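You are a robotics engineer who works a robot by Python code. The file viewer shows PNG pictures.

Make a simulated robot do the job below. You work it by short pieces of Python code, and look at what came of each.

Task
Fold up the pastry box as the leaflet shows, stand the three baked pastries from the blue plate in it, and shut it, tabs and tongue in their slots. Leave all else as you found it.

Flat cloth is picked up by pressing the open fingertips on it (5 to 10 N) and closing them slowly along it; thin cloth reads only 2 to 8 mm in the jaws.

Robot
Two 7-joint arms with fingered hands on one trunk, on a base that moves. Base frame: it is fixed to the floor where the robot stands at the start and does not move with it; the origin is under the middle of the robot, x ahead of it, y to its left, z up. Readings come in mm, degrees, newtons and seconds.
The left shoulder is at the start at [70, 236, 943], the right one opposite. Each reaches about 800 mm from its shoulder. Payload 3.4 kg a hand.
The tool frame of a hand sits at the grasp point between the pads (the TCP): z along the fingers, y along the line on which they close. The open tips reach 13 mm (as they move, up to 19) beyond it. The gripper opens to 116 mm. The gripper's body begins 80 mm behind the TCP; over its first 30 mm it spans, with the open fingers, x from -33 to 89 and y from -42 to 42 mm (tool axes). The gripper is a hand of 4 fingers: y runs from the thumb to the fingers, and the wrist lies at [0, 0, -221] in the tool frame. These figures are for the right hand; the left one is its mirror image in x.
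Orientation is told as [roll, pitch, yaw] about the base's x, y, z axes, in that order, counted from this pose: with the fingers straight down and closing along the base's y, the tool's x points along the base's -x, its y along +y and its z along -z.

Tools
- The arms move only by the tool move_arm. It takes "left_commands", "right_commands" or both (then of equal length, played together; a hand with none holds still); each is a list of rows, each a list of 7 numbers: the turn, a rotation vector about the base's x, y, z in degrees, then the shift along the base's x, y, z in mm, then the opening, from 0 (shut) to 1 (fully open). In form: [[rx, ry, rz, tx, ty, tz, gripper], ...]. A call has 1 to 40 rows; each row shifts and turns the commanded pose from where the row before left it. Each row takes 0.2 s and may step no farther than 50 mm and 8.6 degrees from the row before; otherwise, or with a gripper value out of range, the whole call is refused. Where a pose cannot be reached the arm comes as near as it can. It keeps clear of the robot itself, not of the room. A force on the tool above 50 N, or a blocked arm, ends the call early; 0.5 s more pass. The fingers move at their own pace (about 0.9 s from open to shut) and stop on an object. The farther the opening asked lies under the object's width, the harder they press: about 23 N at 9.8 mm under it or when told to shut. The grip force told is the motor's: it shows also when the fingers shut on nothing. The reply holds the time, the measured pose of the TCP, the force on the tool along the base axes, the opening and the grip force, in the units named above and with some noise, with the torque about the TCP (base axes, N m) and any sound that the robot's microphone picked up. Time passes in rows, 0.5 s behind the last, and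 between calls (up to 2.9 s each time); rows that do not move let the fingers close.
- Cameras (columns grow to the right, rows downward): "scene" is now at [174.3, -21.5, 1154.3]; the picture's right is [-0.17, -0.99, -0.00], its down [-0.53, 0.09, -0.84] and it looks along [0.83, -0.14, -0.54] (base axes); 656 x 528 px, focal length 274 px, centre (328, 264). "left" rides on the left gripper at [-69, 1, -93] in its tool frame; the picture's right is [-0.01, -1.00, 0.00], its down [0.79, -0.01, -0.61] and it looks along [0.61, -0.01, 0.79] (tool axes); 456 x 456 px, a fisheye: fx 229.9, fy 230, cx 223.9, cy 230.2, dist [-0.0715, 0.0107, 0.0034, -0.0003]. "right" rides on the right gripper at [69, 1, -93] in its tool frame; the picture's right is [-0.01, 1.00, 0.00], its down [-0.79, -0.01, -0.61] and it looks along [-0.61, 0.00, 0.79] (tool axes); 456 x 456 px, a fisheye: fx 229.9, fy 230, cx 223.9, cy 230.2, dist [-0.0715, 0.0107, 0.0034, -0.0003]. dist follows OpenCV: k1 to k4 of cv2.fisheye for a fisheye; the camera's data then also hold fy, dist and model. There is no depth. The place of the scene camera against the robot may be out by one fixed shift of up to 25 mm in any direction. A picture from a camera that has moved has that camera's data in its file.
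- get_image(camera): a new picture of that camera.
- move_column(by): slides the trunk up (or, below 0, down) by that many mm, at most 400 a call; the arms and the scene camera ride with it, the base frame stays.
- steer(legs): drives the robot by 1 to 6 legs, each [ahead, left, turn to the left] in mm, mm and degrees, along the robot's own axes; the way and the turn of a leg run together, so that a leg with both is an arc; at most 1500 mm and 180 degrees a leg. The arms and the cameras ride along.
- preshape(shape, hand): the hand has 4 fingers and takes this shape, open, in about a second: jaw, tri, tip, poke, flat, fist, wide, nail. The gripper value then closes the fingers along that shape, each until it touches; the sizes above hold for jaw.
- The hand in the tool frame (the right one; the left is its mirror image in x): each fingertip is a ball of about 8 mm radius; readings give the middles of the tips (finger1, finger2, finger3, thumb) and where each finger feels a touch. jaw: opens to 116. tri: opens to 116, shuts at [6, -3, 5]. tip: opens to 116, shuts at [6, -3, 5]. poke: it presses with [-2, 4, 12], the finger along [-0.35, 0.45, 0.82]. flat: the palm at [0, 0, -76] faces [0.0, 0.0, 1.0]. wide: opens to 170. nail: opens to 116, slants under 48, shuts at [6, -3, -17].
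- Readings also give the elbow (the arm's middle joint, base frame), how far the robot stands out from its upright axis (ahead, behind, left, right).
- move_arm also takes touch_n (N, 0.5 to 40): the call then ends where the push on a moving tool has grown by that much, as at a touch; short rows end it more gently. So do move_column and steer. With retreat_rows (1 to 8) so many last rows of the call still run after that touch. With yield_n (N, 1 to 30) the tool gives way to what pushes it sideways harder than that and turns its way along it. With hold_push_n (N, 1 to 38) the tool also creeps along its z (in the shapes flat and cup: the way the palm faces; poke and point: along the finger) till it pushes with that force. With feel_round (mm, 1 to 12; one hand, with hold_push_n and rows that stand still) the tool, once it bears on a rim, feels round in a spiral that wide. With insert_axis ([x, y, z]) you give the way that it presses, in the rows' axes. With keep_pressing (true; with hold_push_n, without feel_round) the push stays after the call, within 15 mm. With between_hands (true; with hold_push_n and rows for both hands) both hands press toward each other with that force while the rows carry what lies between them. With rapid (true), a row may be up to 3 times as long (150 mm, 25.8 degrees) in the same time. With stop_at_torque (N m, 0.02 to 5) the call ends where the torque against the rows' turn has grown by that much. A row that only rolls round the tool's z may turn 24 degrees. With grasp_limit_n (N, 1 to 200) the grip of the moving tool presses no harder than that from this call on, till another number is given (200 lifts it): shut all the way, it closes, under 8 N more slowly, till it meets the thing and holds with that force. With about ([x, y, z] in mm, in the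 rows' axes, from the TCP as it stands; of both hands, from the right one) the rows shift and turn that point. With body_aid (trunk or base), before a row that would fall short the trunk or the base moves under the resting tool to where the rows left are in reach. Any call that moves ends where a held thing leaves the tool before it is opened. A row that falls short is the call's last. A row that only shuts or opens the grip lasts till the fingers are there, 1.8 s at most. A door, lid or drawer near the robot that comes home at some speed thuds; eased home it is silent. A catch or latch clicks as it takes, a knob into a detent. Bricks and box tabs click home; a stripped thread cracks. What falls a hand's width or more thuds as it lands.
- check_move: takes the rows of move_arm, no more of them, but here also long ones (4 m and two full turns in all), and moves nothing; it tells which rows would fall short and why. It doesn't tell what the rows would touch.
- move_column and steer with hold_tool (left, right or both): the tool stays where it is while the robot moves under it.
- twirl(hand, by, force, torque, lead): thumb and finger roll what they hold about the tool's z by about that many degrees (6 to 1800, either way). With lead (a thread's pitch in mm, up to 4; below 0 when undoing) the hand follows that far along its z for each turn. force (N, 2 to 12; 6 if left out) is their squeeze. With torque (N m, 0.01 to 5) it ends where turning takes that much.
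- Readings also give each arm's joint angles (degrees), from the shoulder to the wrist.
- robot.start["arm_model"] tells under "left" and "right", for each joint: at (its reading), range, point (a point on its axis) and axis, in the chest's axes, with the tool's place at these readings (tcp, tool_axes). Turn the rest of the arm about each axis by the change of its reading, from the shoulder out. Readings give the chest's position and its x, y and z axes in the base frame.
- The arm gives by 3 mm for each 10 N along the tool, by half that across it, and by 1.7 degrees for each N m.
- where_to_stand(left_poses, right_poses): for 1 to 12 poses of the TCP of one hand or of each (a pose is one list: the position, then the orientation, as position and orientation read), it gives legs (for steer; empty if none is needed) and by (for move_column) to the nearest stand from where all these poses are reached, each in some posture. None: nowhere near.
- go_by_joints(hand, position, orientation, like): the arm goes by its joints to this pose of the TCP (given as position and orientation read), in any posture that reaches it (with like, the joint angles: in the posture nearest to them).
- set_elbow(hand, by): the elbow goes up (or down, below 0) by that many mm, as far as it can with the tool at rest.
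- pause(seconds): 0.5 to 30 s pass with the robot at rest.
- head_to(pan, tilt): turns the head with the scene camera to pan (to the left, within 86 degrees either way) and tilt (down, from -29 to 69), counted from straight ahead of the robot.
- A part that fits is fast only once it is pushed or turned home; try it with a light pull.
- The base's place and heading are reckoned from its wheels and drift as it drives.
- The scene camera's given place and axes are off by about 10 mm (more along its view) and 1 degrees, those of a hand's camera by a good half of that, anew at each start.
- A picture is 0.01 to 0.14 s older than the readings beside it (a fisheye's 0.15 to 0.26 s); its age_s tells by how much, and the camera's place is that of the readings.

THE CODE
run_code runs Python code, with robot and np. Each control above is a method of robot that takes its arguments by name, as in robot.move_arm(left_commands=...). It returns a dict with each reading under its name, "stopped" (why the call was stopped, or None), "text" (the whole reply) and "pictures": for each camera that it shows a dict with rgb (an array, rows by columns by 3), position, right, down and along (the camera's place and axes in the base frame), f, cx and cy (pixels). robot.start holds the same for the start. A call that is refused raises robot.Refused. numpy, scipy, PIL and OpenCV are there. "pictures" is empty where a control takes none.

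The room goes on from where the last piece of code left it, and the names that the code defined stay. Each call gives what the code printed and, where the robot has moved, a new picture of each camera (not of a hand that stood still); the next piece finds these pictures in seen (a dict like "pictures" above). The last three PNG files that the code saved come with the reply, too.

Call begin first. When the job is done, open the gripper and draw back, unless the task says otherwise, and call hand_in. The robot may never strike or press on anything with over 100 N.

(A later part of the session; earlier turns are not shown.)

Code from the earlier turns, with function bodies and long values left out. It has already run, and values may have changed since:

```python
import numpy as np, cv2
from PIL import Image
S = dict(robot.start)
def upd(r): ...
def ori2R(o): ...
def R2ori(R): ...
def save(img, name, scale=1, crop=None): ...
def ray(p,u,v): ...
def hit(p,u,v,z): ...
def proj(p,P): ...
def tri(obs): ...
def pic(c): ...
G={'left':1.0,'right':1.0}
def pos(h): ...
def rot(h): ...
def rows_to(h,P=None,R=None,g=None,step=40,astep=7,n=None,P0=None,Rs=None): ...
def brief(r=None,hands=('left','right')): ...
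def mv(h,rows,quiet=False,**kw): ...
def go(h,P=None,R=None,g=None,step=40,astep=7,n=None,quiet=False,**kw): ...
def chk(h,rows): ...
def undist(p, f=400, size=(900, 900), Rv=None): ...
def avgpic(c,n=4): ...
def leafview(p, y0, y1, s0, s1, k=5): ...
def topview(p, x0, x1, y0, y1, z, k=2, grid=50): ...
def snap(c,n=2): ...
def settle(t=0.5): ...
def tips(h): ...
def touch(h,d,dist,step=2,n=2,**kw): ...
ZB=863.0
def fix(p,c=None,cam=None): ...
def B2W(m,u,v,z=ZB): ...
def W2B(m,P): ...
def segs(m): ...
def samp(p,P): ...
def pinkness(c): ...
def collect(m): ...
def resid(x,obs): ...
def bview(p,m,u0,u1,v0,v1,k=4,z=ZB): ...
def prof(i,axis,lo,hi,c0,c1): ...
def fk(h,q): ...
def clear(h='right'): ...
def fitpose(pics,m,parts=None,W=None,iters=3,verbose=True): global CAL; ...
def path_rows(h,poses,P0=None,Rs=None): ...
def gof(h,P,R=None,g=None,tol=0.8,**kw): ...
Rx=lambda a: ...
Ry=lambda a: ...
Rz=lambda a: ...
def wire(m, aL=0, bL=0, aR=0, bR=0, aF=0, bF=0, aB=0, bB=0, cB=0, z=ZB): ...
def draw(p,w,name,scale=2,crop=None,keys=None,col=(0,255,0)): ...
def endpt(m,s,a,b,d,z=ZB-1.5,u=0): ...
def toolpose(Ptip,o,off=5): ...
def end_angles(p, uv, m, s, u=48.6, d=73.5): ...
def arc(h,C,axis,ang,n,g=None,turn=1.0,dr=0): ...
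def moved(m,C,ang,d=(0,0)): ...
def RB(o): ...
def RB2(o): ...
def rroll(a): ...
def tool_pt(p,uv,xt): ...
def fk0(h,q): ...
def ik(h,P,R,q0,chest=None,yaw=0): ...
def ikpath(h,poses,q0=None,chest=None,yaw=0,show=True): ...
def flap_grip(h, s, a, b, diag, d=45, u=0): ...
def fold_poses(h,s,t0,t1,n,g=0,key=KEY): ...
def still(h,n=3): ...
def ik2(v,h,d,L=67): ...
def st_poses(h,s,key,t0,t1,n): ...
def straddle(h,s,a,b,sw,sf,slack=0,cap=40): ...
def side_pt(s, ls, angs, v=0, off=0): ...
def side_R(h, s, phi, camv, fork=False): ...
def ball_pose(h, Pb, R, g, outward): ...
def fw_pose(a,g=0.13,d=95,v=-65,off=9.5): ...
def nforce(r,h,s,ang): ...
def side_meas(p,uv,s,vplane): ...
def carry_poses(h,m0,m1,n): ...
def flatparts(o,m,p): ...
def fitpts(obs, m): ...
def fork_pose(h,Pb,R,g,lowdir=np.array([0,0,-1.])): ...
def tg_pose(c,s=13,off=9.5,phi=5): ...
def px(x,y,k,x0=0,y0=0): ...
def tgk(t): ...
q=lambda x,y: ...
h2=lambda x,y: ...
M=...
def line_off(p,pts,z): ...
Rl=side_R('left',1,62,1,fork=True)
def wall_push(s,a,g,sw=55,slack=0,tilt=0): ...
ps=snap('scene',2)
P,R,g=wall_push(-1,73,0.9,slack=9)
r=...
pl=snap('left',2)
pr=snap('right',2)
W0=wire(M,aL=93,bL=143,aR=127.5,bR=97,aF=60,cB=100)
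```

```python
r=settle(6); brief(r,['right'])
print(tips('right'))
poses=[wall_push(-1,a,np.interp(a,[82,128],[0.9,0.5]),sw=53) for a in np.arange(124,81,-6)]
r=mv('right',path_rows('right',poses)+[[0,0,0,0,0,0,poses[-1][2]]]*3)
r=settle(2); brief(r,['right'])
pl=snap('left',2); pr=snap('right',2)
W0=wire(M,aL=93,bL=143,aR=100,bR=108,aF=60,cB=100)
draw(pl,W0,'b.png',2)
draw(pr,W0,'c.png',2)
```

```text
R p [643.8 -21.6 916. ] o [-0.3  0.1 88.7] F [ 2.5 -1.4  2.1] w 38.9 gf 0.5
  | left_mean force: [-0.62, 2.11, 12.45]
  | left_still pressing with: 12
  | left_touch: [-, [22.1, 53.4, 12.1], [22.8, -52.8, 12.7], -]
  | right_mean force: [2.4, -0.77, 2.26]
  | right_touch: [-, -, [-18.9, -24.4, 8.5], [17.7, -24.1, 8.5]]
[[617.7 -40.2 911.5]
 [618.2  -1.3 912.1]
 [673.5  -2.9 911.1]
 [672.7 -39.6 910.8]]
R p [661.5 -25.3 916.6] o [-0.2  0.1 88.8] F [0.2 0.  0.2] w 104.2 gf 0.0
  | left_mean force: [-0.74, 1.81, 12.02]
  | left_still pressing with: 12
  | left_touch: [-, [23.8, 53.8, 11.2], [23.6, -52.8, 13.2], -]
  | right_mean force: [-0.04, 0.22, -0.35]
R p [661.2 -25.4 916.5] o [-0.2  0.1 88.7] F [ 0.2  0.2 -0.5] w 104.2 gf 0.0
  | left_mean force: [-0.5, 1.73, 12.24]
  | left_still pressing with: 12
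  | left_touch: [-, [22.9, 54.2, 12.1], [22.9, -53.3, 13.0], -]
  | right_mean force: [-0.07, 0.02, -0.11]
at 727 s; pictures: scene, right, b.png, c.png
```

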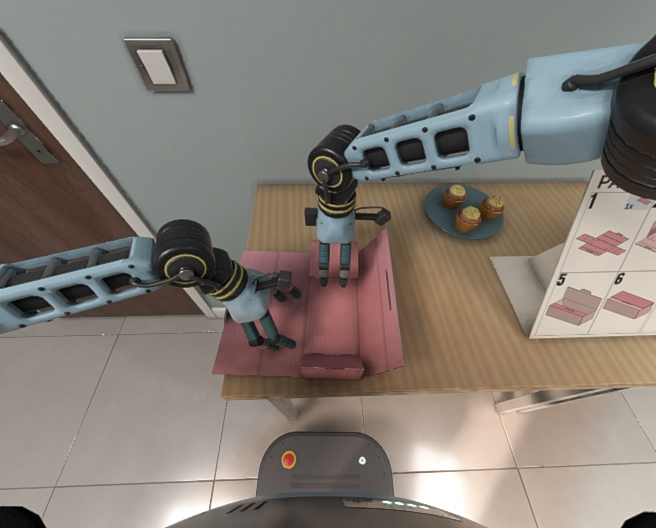

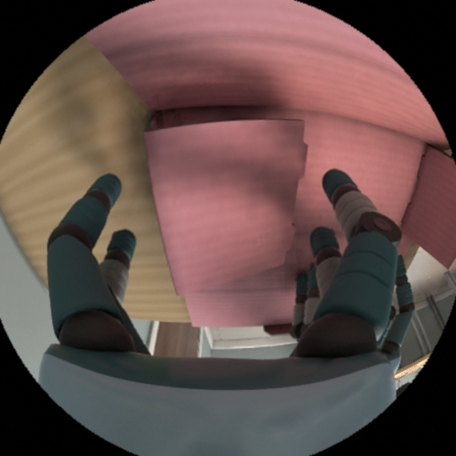

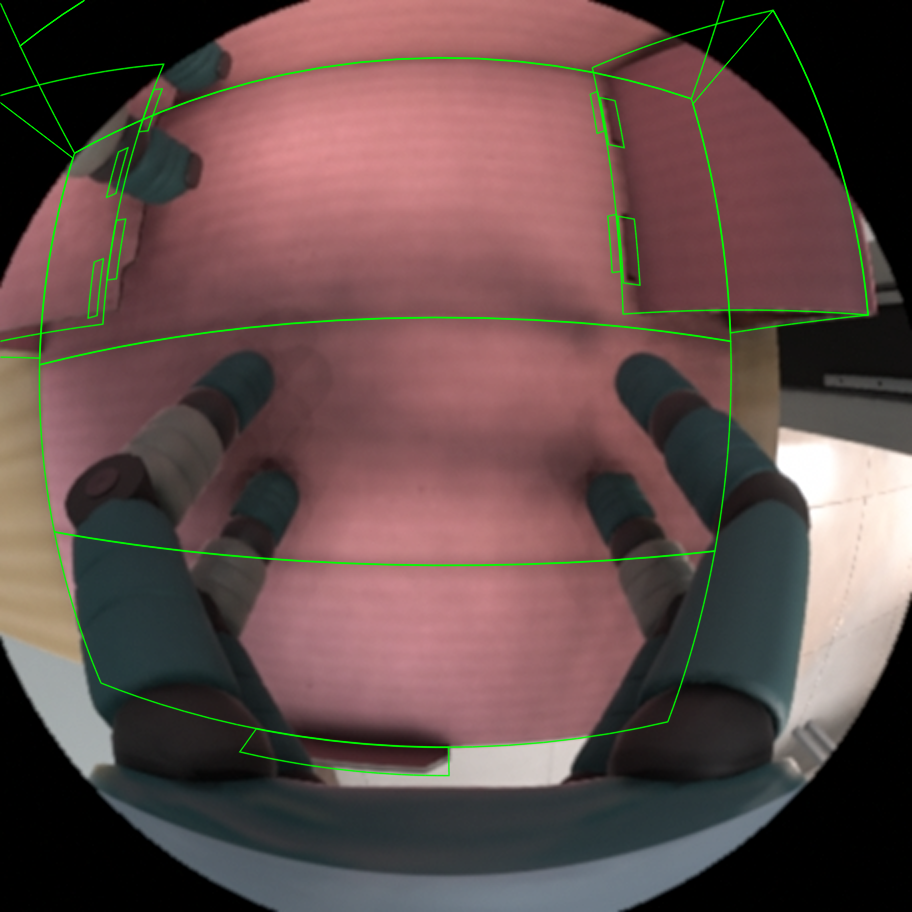

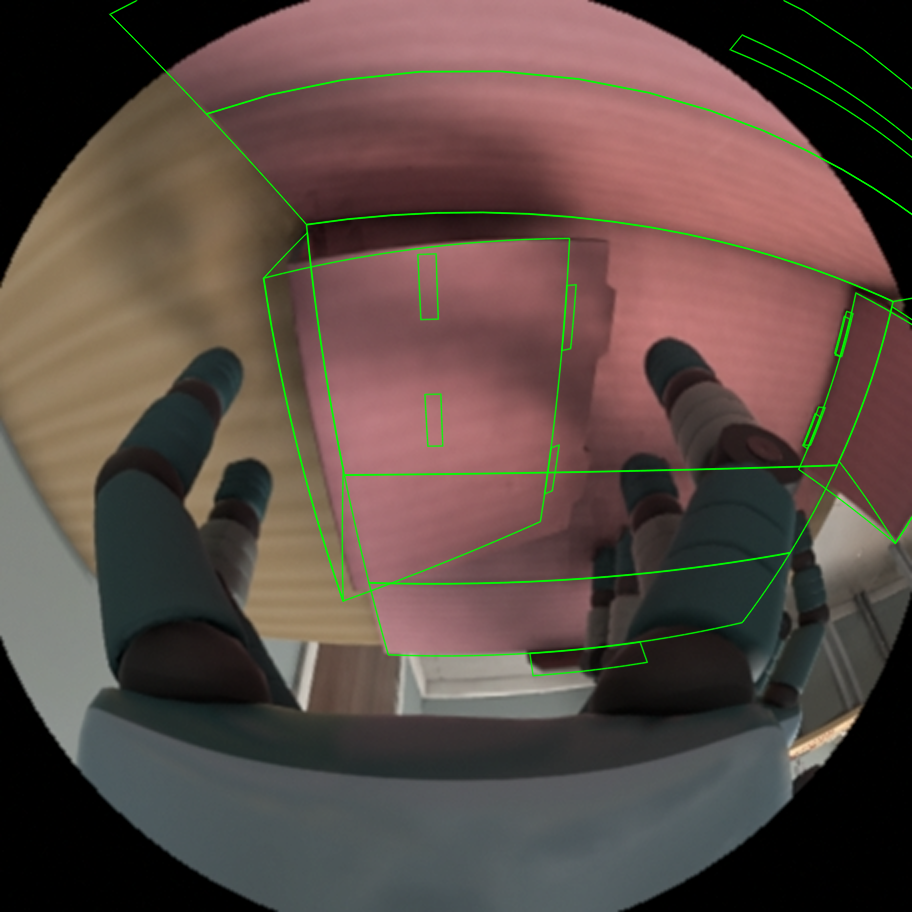

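```python
KN=np.array([(106,99,52,48),(104,116,52,44),(104,129,52,38),(98,138,51,37)],float)
P,R,g=straddle('left',-1,106,99,52,48,slack=5)
print(P,R2ori(R),g)
rows=path_rows('right',[(P+[0,0,12],R,g),(P,R,g)])
chk('right',rows)
r=mv('right',rows+[[0,0,0,0,0,0,g]]*2,grasp_limit_n=5)
poses=st_poses('left',-1,KN,0,2,12)
for p in poses[::3]: print(p[0],R2ori(p[1]),round(p[2],3))
r=mv('right',path_rows('right',poses)+[[0,0,0,0,0,0,poses[-1][2]]]*3,touch_n=8)
print(r.get('heard'), poses[-1][2]*116)
pl=snap('left',2); pr=snap('right',2)
W0=wire(M,aL=93,bL=143,aR=104,bR=129,aF=60,cB=100)
draw(pl,W0,'b.png',2)
draw(pr,W0,'c.png',2)
```

```text
[671.8 -23.5 922.1] [ 2.8  0.  88.8] 0.44640431853202134
every row is in reach
right fingertips at the last pose, as now bent (base frame): [[612.0, -41.0, 919.0], [612.0, -3.0, 919.0], [732.0, -5.0, 913.0], [732.0, -42.0, 913.0]]
R p [673.2 -24.8 921.5] o [ 2.9 -0.2 89.1] F [-1.  -0.1  0.1] w 49.4 gf 0.1
  | left_mean force: [-1.13, 1.88, 12.73]
  | left_still pressing with: 12
  | left_touch: [-, [23.1, 53.9, 13.1], [23.1, -53.6, 12.3], -]
  | right_mean force: [0.29, 0.16, -0.1]
[671.  -23.5 918.4] [-1.5  0.  88.8] 0.376
[673.5 -23.5 916.1] [-6.3  0.  88.8] 0.344
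[675.9 -23.6 914.4] [-10.6   0.   88.8] 0.31
[678.  -23.6 913.4] [-13.9   0.   88.8] 0.274
R p [679.2 -23.  912.6] o [-15.6   0.   88.8] F [-0.6  0.2  0.8] w 28.4 gf 0.1
  | left_mean force: [-0.3, 1.68, 12.2]
  | left_still pressing with: 12
  | left_touch: [-, [23.5, 53.6, 12.0], [22.3, -53.8, 11.9], -]
  | right_mean force: [-0.9, -0.2, 1.2]
  | right_touch: [[19.0, 18.7, 11.2], [-19.3, 18.6, 10.7], -, -]
None 29.036130694974794
at 732 s; pictures: scene, right, b.png, c.png
```

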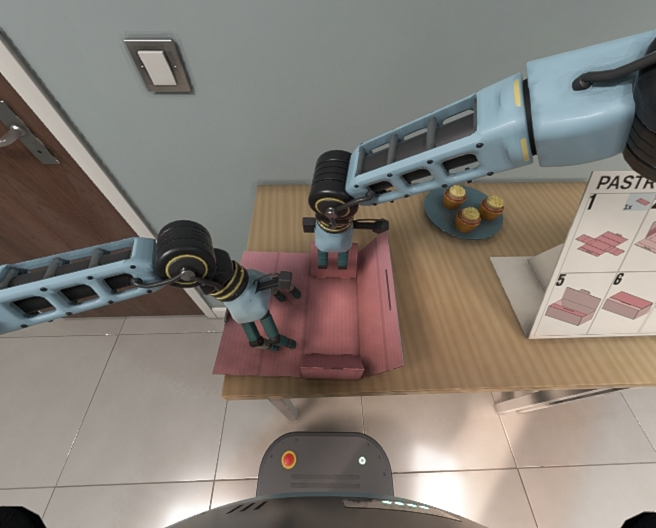

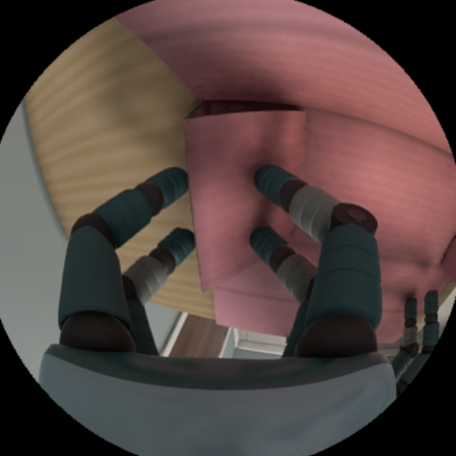

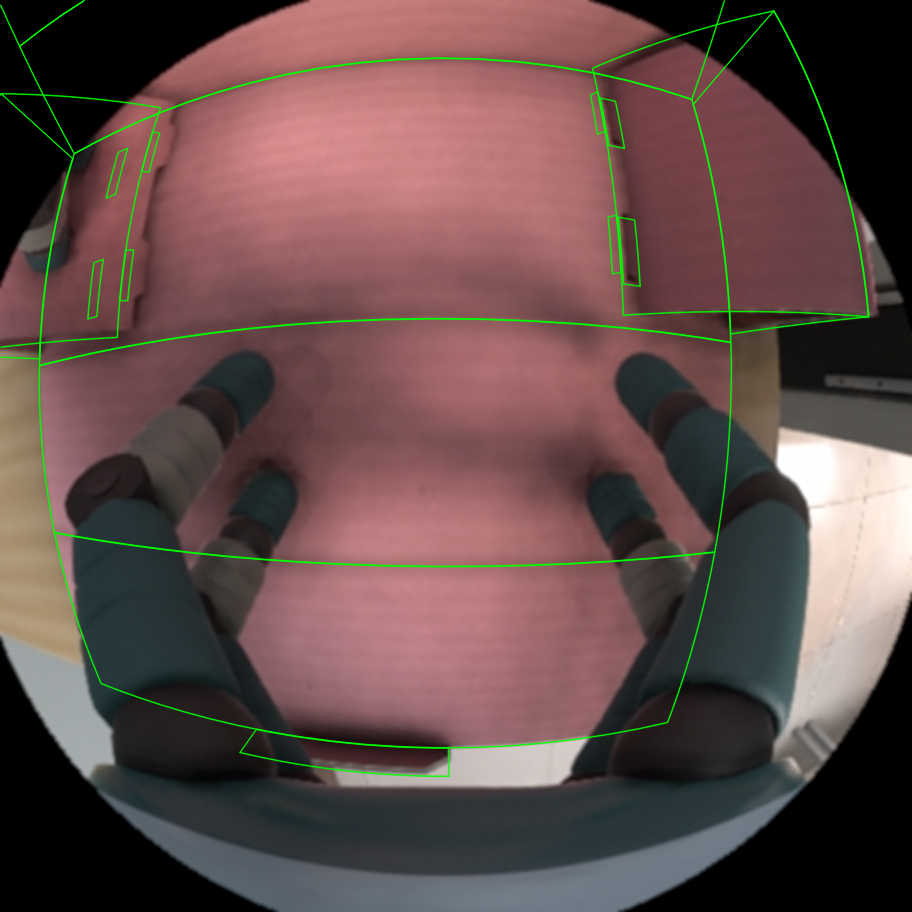

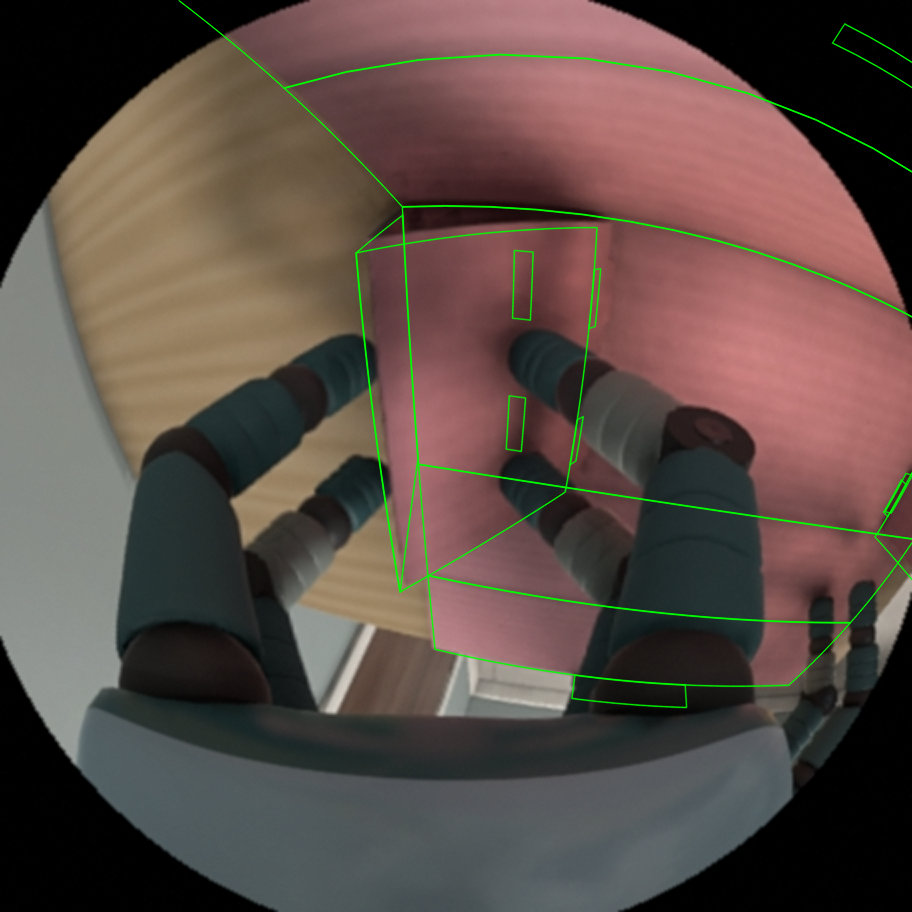

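```python
KT=np.array([(104,129,52,38),(96,140.5,51,37),(92,145.5,50,37)],float)
poses=st_poses('left',-1,KT,0,2,10)
r=mv('right',path_rows('right',poses)+[[0,0,0,0,0,0,poses[-1][2]]]*3,touch_n=8)
print(r.get('heard'), poses[-1][2]*116, poses[-1][0])
pl=snap('left',2); pr=snap('right',2)
W0=wire(M,aL=93,bL=143,aR=92,bR=145.5,aF=60,cB=100)
draw(pl,W0,'b.png',4,crop=(0,40,130,200))
draw(pr,W0,'c.png',2)
```

```text
R p [693.  -22.2 913.2] o [-14.3   0.2  88.8] F [-2.  -0.3  2.5] w 24.1 gf 0.0
  | left_mean force: [0.28, 2.02, 12.84]
  | left_still pressing with: 12
  | left_touch: [-, [22.9, 53.3, 12.8], [23.2, -54.5, 11.7], -]
  | right_mean force: [-1.14, 0.07, 2.32]
  | right_touch: [[19.1, 13.9, 10.1], [-18.7, 13.5, 10.1], [-18.8, -10.3, 2.4], -]
None 23.136132037346982 [693.3 -24.  911.9]
at 735 s; pictures: scene, right, b.png, c.png
```

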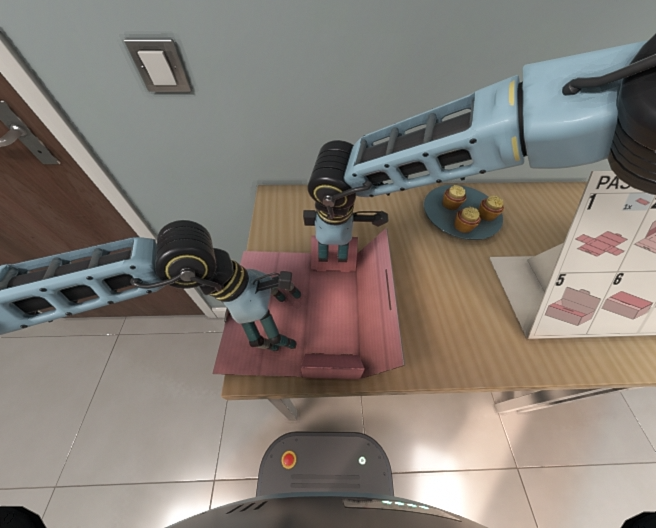

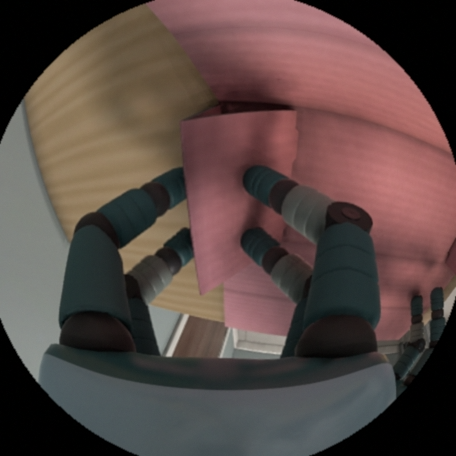

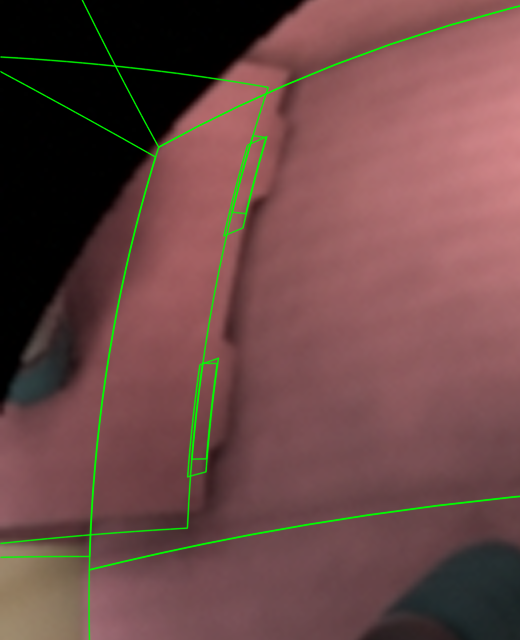

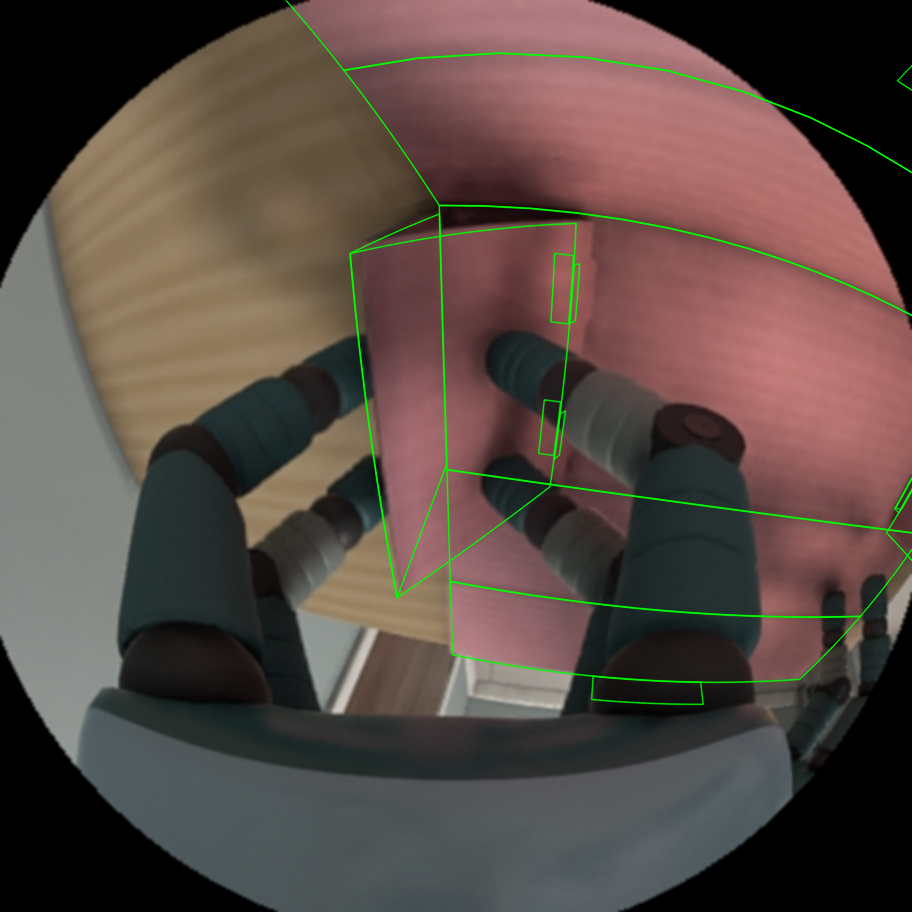

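```python
out=Rz(M[2])@np.array([0,-1.,0])
g=G['right']
for i in range(6):
    g-=0.6/116
    r=mv('right',[[0,0,0,*(out*1.0),g]]*2+[[0,0,0,0,0,0,g]]*3,quiet=True)
    print(i,pos('right'),S['right_grip_width'],r['right_mean force'],r.get('heard'),r['stopped'])
    if r.get('heard'): break
pl=snap('left',2); pr=snap('right',2)
W0=wire(M,aL=93,bL=143,aR=92,bR=147,aF=60,cB=100)
draw(pl,None,'b.png',4,crop=(0,40,130,200))
draw(pr,W0,'c.png',2)
```

```text
0 [694.7 -22.7 913.1] 21.7 [-1.79, -0.38, 4.11] None None
1 [696.2 -23.7 912.9] 20.3 [-1.83, 0.13, 3.96] None None
2 [698.8 -22.1 912.4] 20.0 [-1.01, -0.64, 1.64] click, click None
at 738 s; pictures: scene, right, b.png, c.png
```

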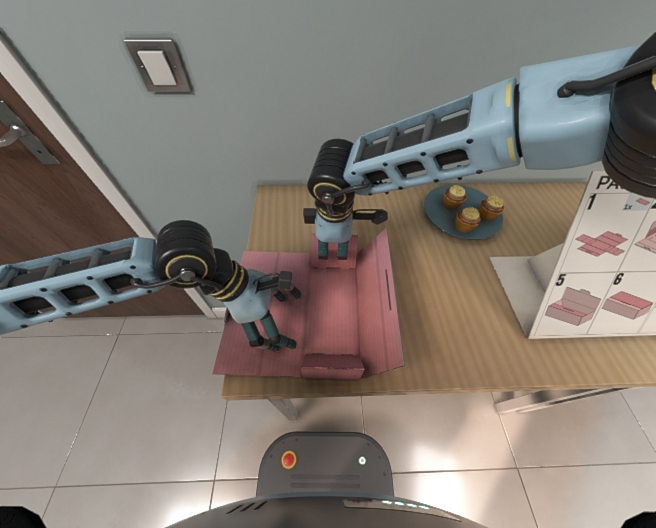

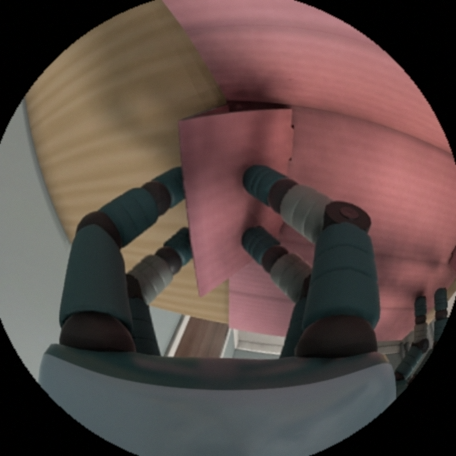

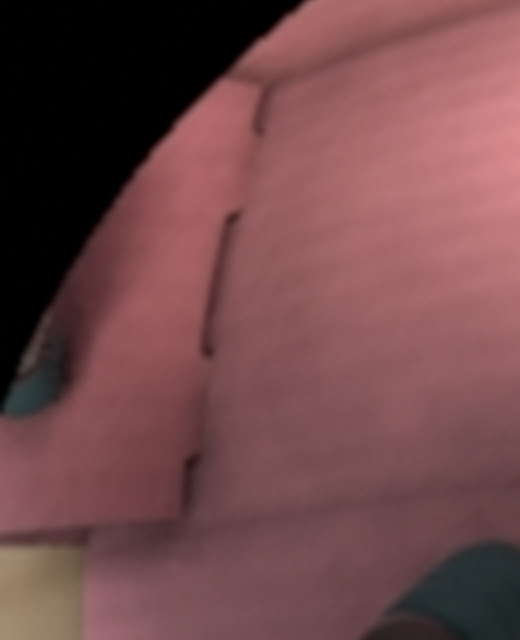

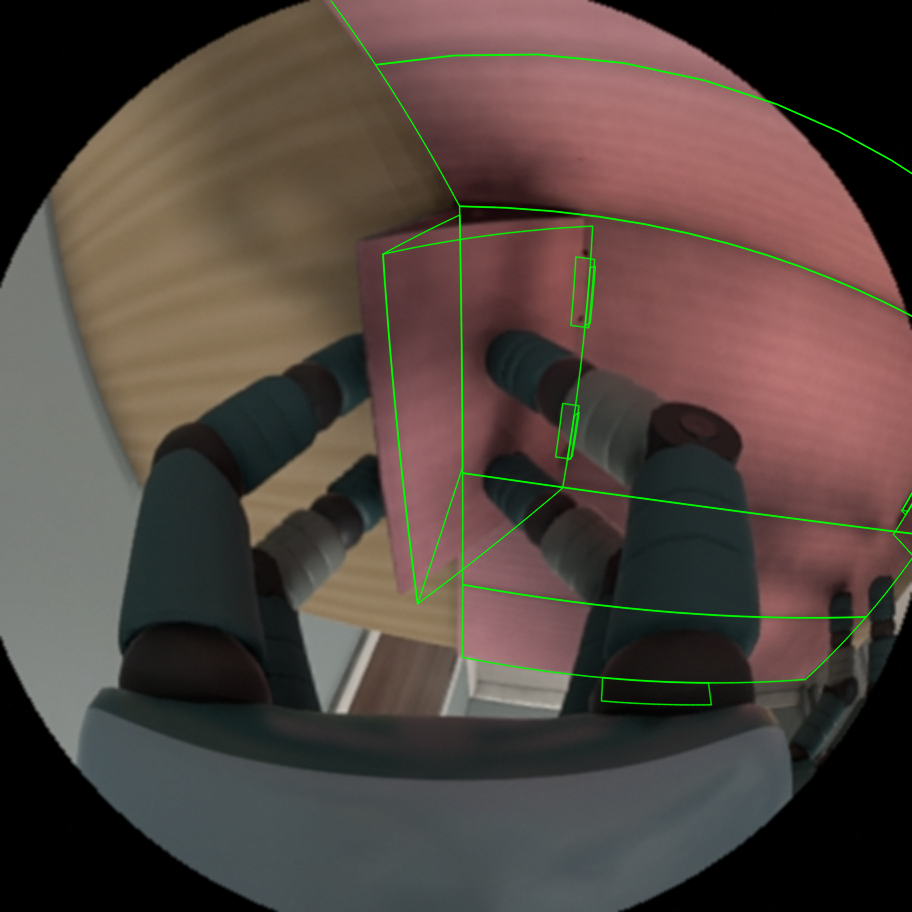

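```python
g=G['right']
for i in range(3):
    r=mv('right',[[0,0,0,*(-out*0.4+np.array([0,0,-0.4])),g]]*2+[[0,0,0,0,0,0,g]]*3,quiet=True)
    print(i,pos('right'),S['right_grip_width'],r['right_mean force'],r.get('heard'),r['stopped'],r.get('right_touch'))
r=settle(5); brief(r,['right'])
pl1=snap('left',3)
r=mv('right',[[0,0,0,0,0,0,0.3]]*2+[[0,0,0,0,0,0,0.5]]*3); print(r.get('heard'))
r=go('right',pos('right')+[0,0,50],g=0.55,step=15); print(r.get('heard'))
settle(1)
pl=snap('left',3); pr=snap('right',2)
def crop(p,box,k): 
    x0,y0,x1,y1=box; return cv2.resize(p['rgb'][y0:y1,x0:x1],None,fx=k,fy=k,interpolation=cv2.INTER_CUBIC)
Image.fromarray(np.hstack([crop(pl1,(0,40,110,200),4),crop(pl,(0,40,110,200),4),crop(pl,(280,20,390,180),4)])).save('b.png')
draw(pr,W0,'c.png',2)
```

```text
0 [696.8 -22.8 911.4] 20.8 [-0.89, -0.17, 1.33] None None [[18.7, 13.9, 9.6], None, None, None]
1 [697.9 -22.9 909.8] 20.9 [-1.24, -0.05, 2.05] None None [[19.6, 14.4, 10.1], [-19.6, 13.7, 9.7], None, None]
2 [696.9 -23.  910. ] 20.5 [-0.52, 0.38, 1.87] None None [[18.4, 14.1, 9.8], [-19.1, 13.8, 9.6], None, None]
R p [696.9 -22.9 909.7] o [-14.4   0.2  88.8] F [-1.1 -0.9  0.6] w 20.4 gf 0.0
  | left_mean force: [-0.05, 0.44, 12.8]
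  | left_still pressing with: 12
  | left_touch: [-, [23.1, 54.0, 11.7], [22.9, -54.5, 12.1], -]
  | right_mean force: [-0.69, 0.26, 1.04]
  | right_touch: [[19.2, 14.4, 10.4], [-18.6, 13.6, 10.3], -, -]
R p [697.1 -22.9 909.5] o [-14.4   0.2  88.8] F [-0.5  0.7 -0.6] w 57.2 gf 0.0
  | left_mean force: [-0.25, 0.27, 12.93]
  | left_still pressing with: 12
  | left_touch: [-, [22.7, 54.7, 12.3], [22.9, -53.7, 12.0], -]
  | right_mean force: [-0.03, 0.02, 0.17]
None
R p [697.  -22.9 959.6] o [-14.4   0.   88.9] F [-0.4 -0.1 -0.1] w 63.3 gf 0.0
  | left_still pressing with: 12
  | left_touch: [-, [24.0, 53.8, 13.1], [22.7, -54.3, 11.9], -]
None
at 752 s; pictures: scene, right, b.png, c.png
```

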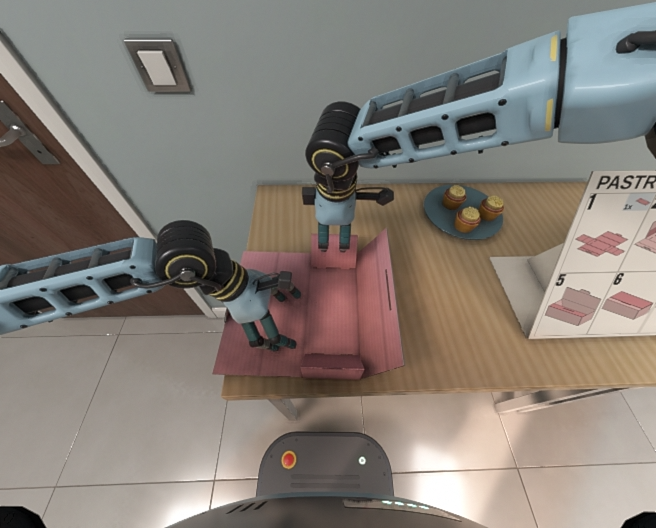

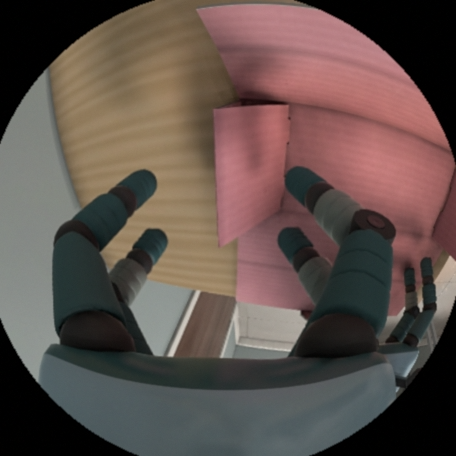

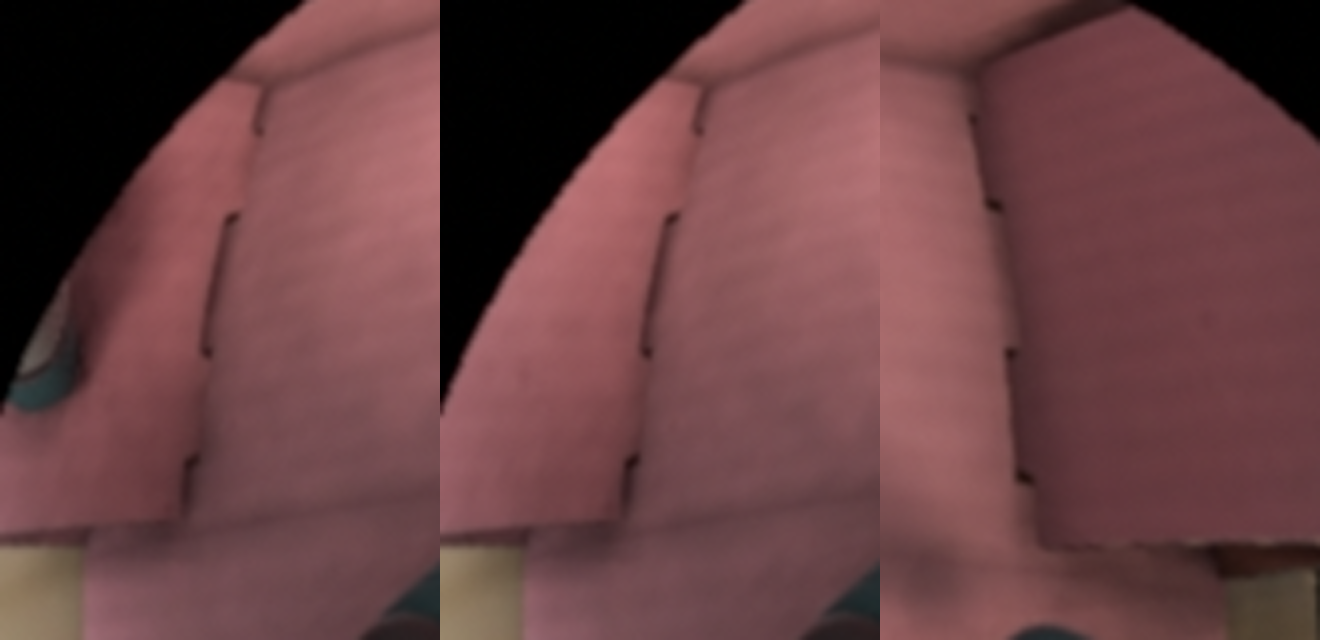

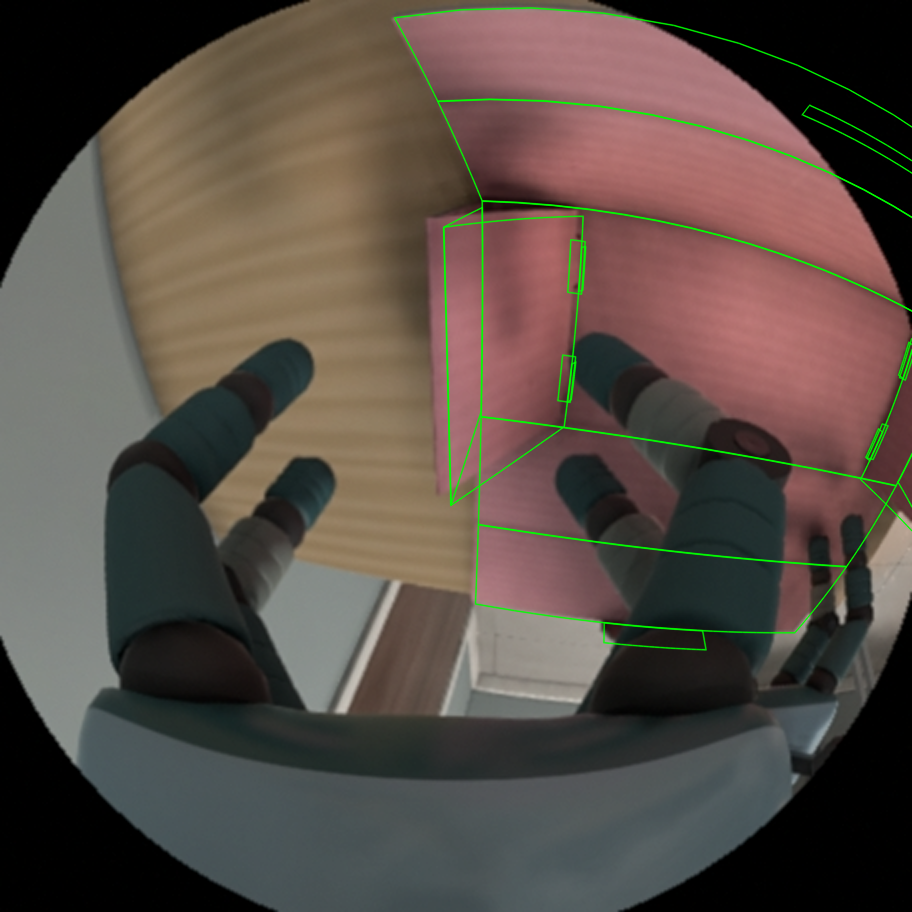

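```python
Rr=side_R('right',-1,74,-1)
P,R,g=ball_pose('right',B2W(M,-5,-5,ZB+8+14),Rr,0.05,np.array([0,0,-1.]))
print(P,R2ori(R))
rows=path_rows('right',[(pos('right')+[-10,0,50],rot('right'),0.05),(np.array([P[0]+50,P[1]-20,1010]),R,0.05)])
chk('right',rows)
r=mv('right',rows); clear()
ps=snap('scene',2)
draw(ps,None,'a.png',2)
```

```text
[576.9 -17.5 892.8] [-16.    0.  178.8]
every row is in reach
right fingertips at the last pose, as now bent (base frame): [[645.0, -73.0, 994.0], [607.0, -74.0, 994.0], [608.0, 3.0, 1016.0], [645.0, 2.0, 1015.0]]
R p [ 627.7  -36.7 1013. ] o [-15.6  -0.2 178.8] F [ 0.  -0.3 -0.5] w 6.2 gf 0.1
  | left_still pressing with: 12
  | left_touch: [-, [22.9, 53.4, 11.7], [22.9, -54.7, 12.9], -]
right axis dist to leaflet (upper, fore, hand) [229. 211. 301.] elbow [483.8, -365.7, 1274.7] q [111.0, 29.8, -109.0, 101.9, -67.1, 64.2, -23.6]
at 755 s; pictures: scene, right, a.png
```

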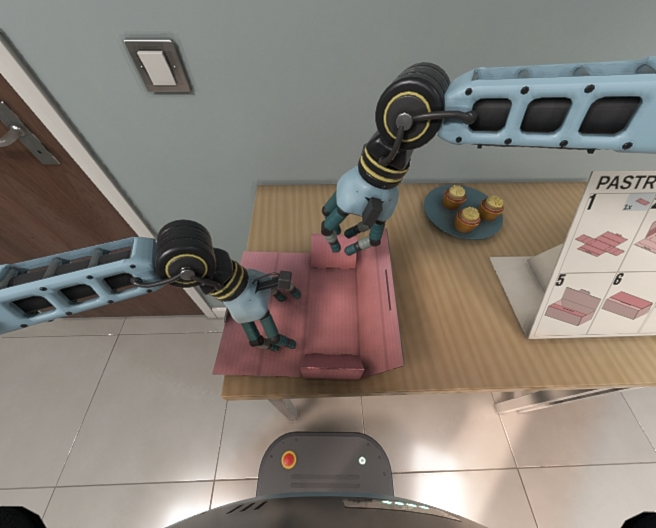

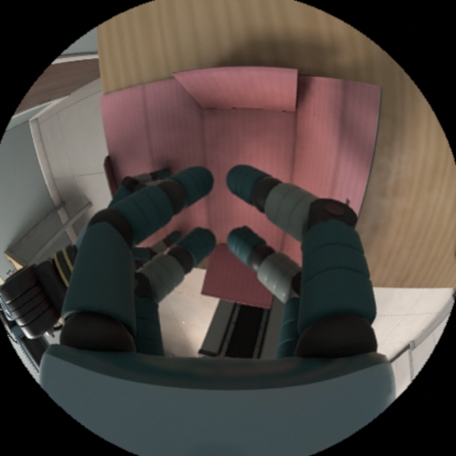

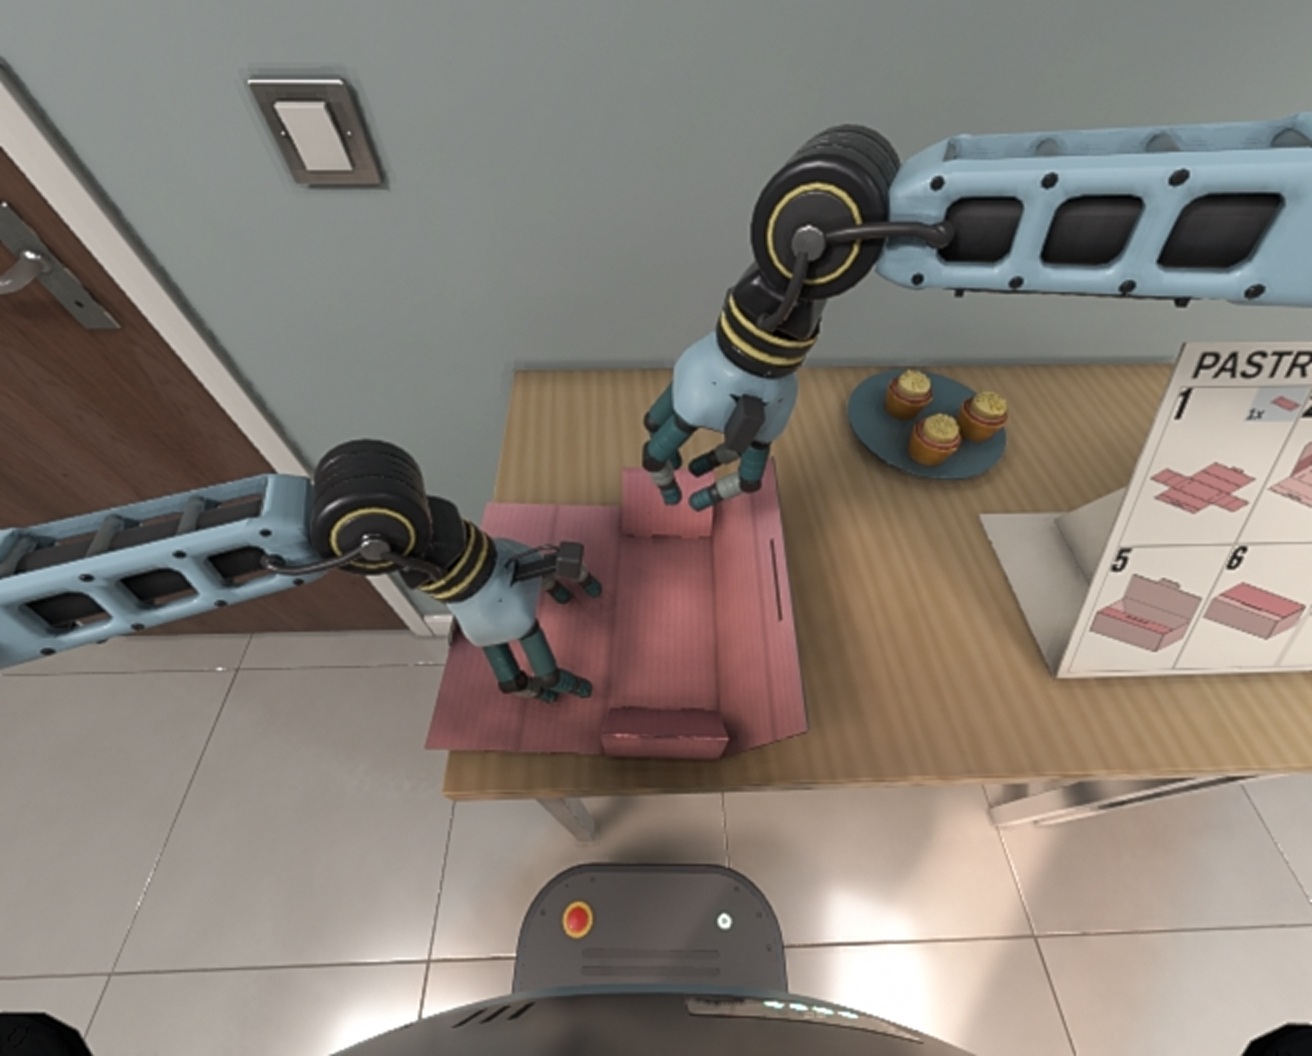

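```python
r=go('left',pos('left')+[0,0,40],step=10,quiet=True)
Rl=side_R('left',1,62,1,fork=True)
r=gof('left',B2W(M,215,0,ZB+50),Rl,1.0)
P,R,g=ball_pose('right',B2W(M,-5,-5,ZB+8+14),Rr,0.05,np.array([0,0,-1.]))
r=go('right',P+[0,0,90],R,g,quiet=True)
r=gof('right',P,R,g,step=20)
r=touch('right',[0,0,-1],22,step=1,n=2.5)
r=mv('right',[[0,0,0,0,0,0,G['right']]]*7,hold_push_n=14,keep_pressing=True)
ps=snap('scene',2); pl=snap('left',4); pr=snap('right',2)
W0=wire(M,aL=91,bL=147,aR=91,bR=147,aF=60,cB=100)
draw(pl,W0,'a.png',2)
draw(pl,None,'b.png',5,crop=(130,130,320,260))
draw(pr,W0,'c.png',2)
```

```text
L p [576.1 194.1 912.7] o [  0.3 -28.  -91.1] F [-0.1  0.  -0.7] w 116.2 gf 0.1
R p [577.2 -14.8 894.9] o [-15.9  -0.1 178.9] F [-0.3  0.4 -0.1] w 6.2 gf 0.0
R p [577.9 -16.  879.2] o [-15.9  -0.1 179. ] F [0.2 0.1 0.6] w 6.7 gf 0.0
  STOPPED: stopped in row 18 (right hand): the force on the tool changed by as much as was asked; the commanded pose now lies on the row's line, as far along as the tool got
  | stopped in row 18 (right hand): the force on the tool changed by as much as was asked; the commanded pose now lies on the row's line, as far along as the tool got
R p [576.8 -15.5 879.7] o [-15.8   0.2 178.8] F [-0.3 -4.1 15. ] w 6.2 gf 0.2
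  | left_mean force: [-0.02, 0.09, 0.06]
  | right_mean force: [-0.23, -4.16, 11.75]
  | right_still pressing with: 14
  | right_touch: [[17.9, 11.4, 14.4], [-19.4, 10.5, 14.1], -, -]
at 770 s; pictures: scene, right, left, a.png, b.png, c.png
```

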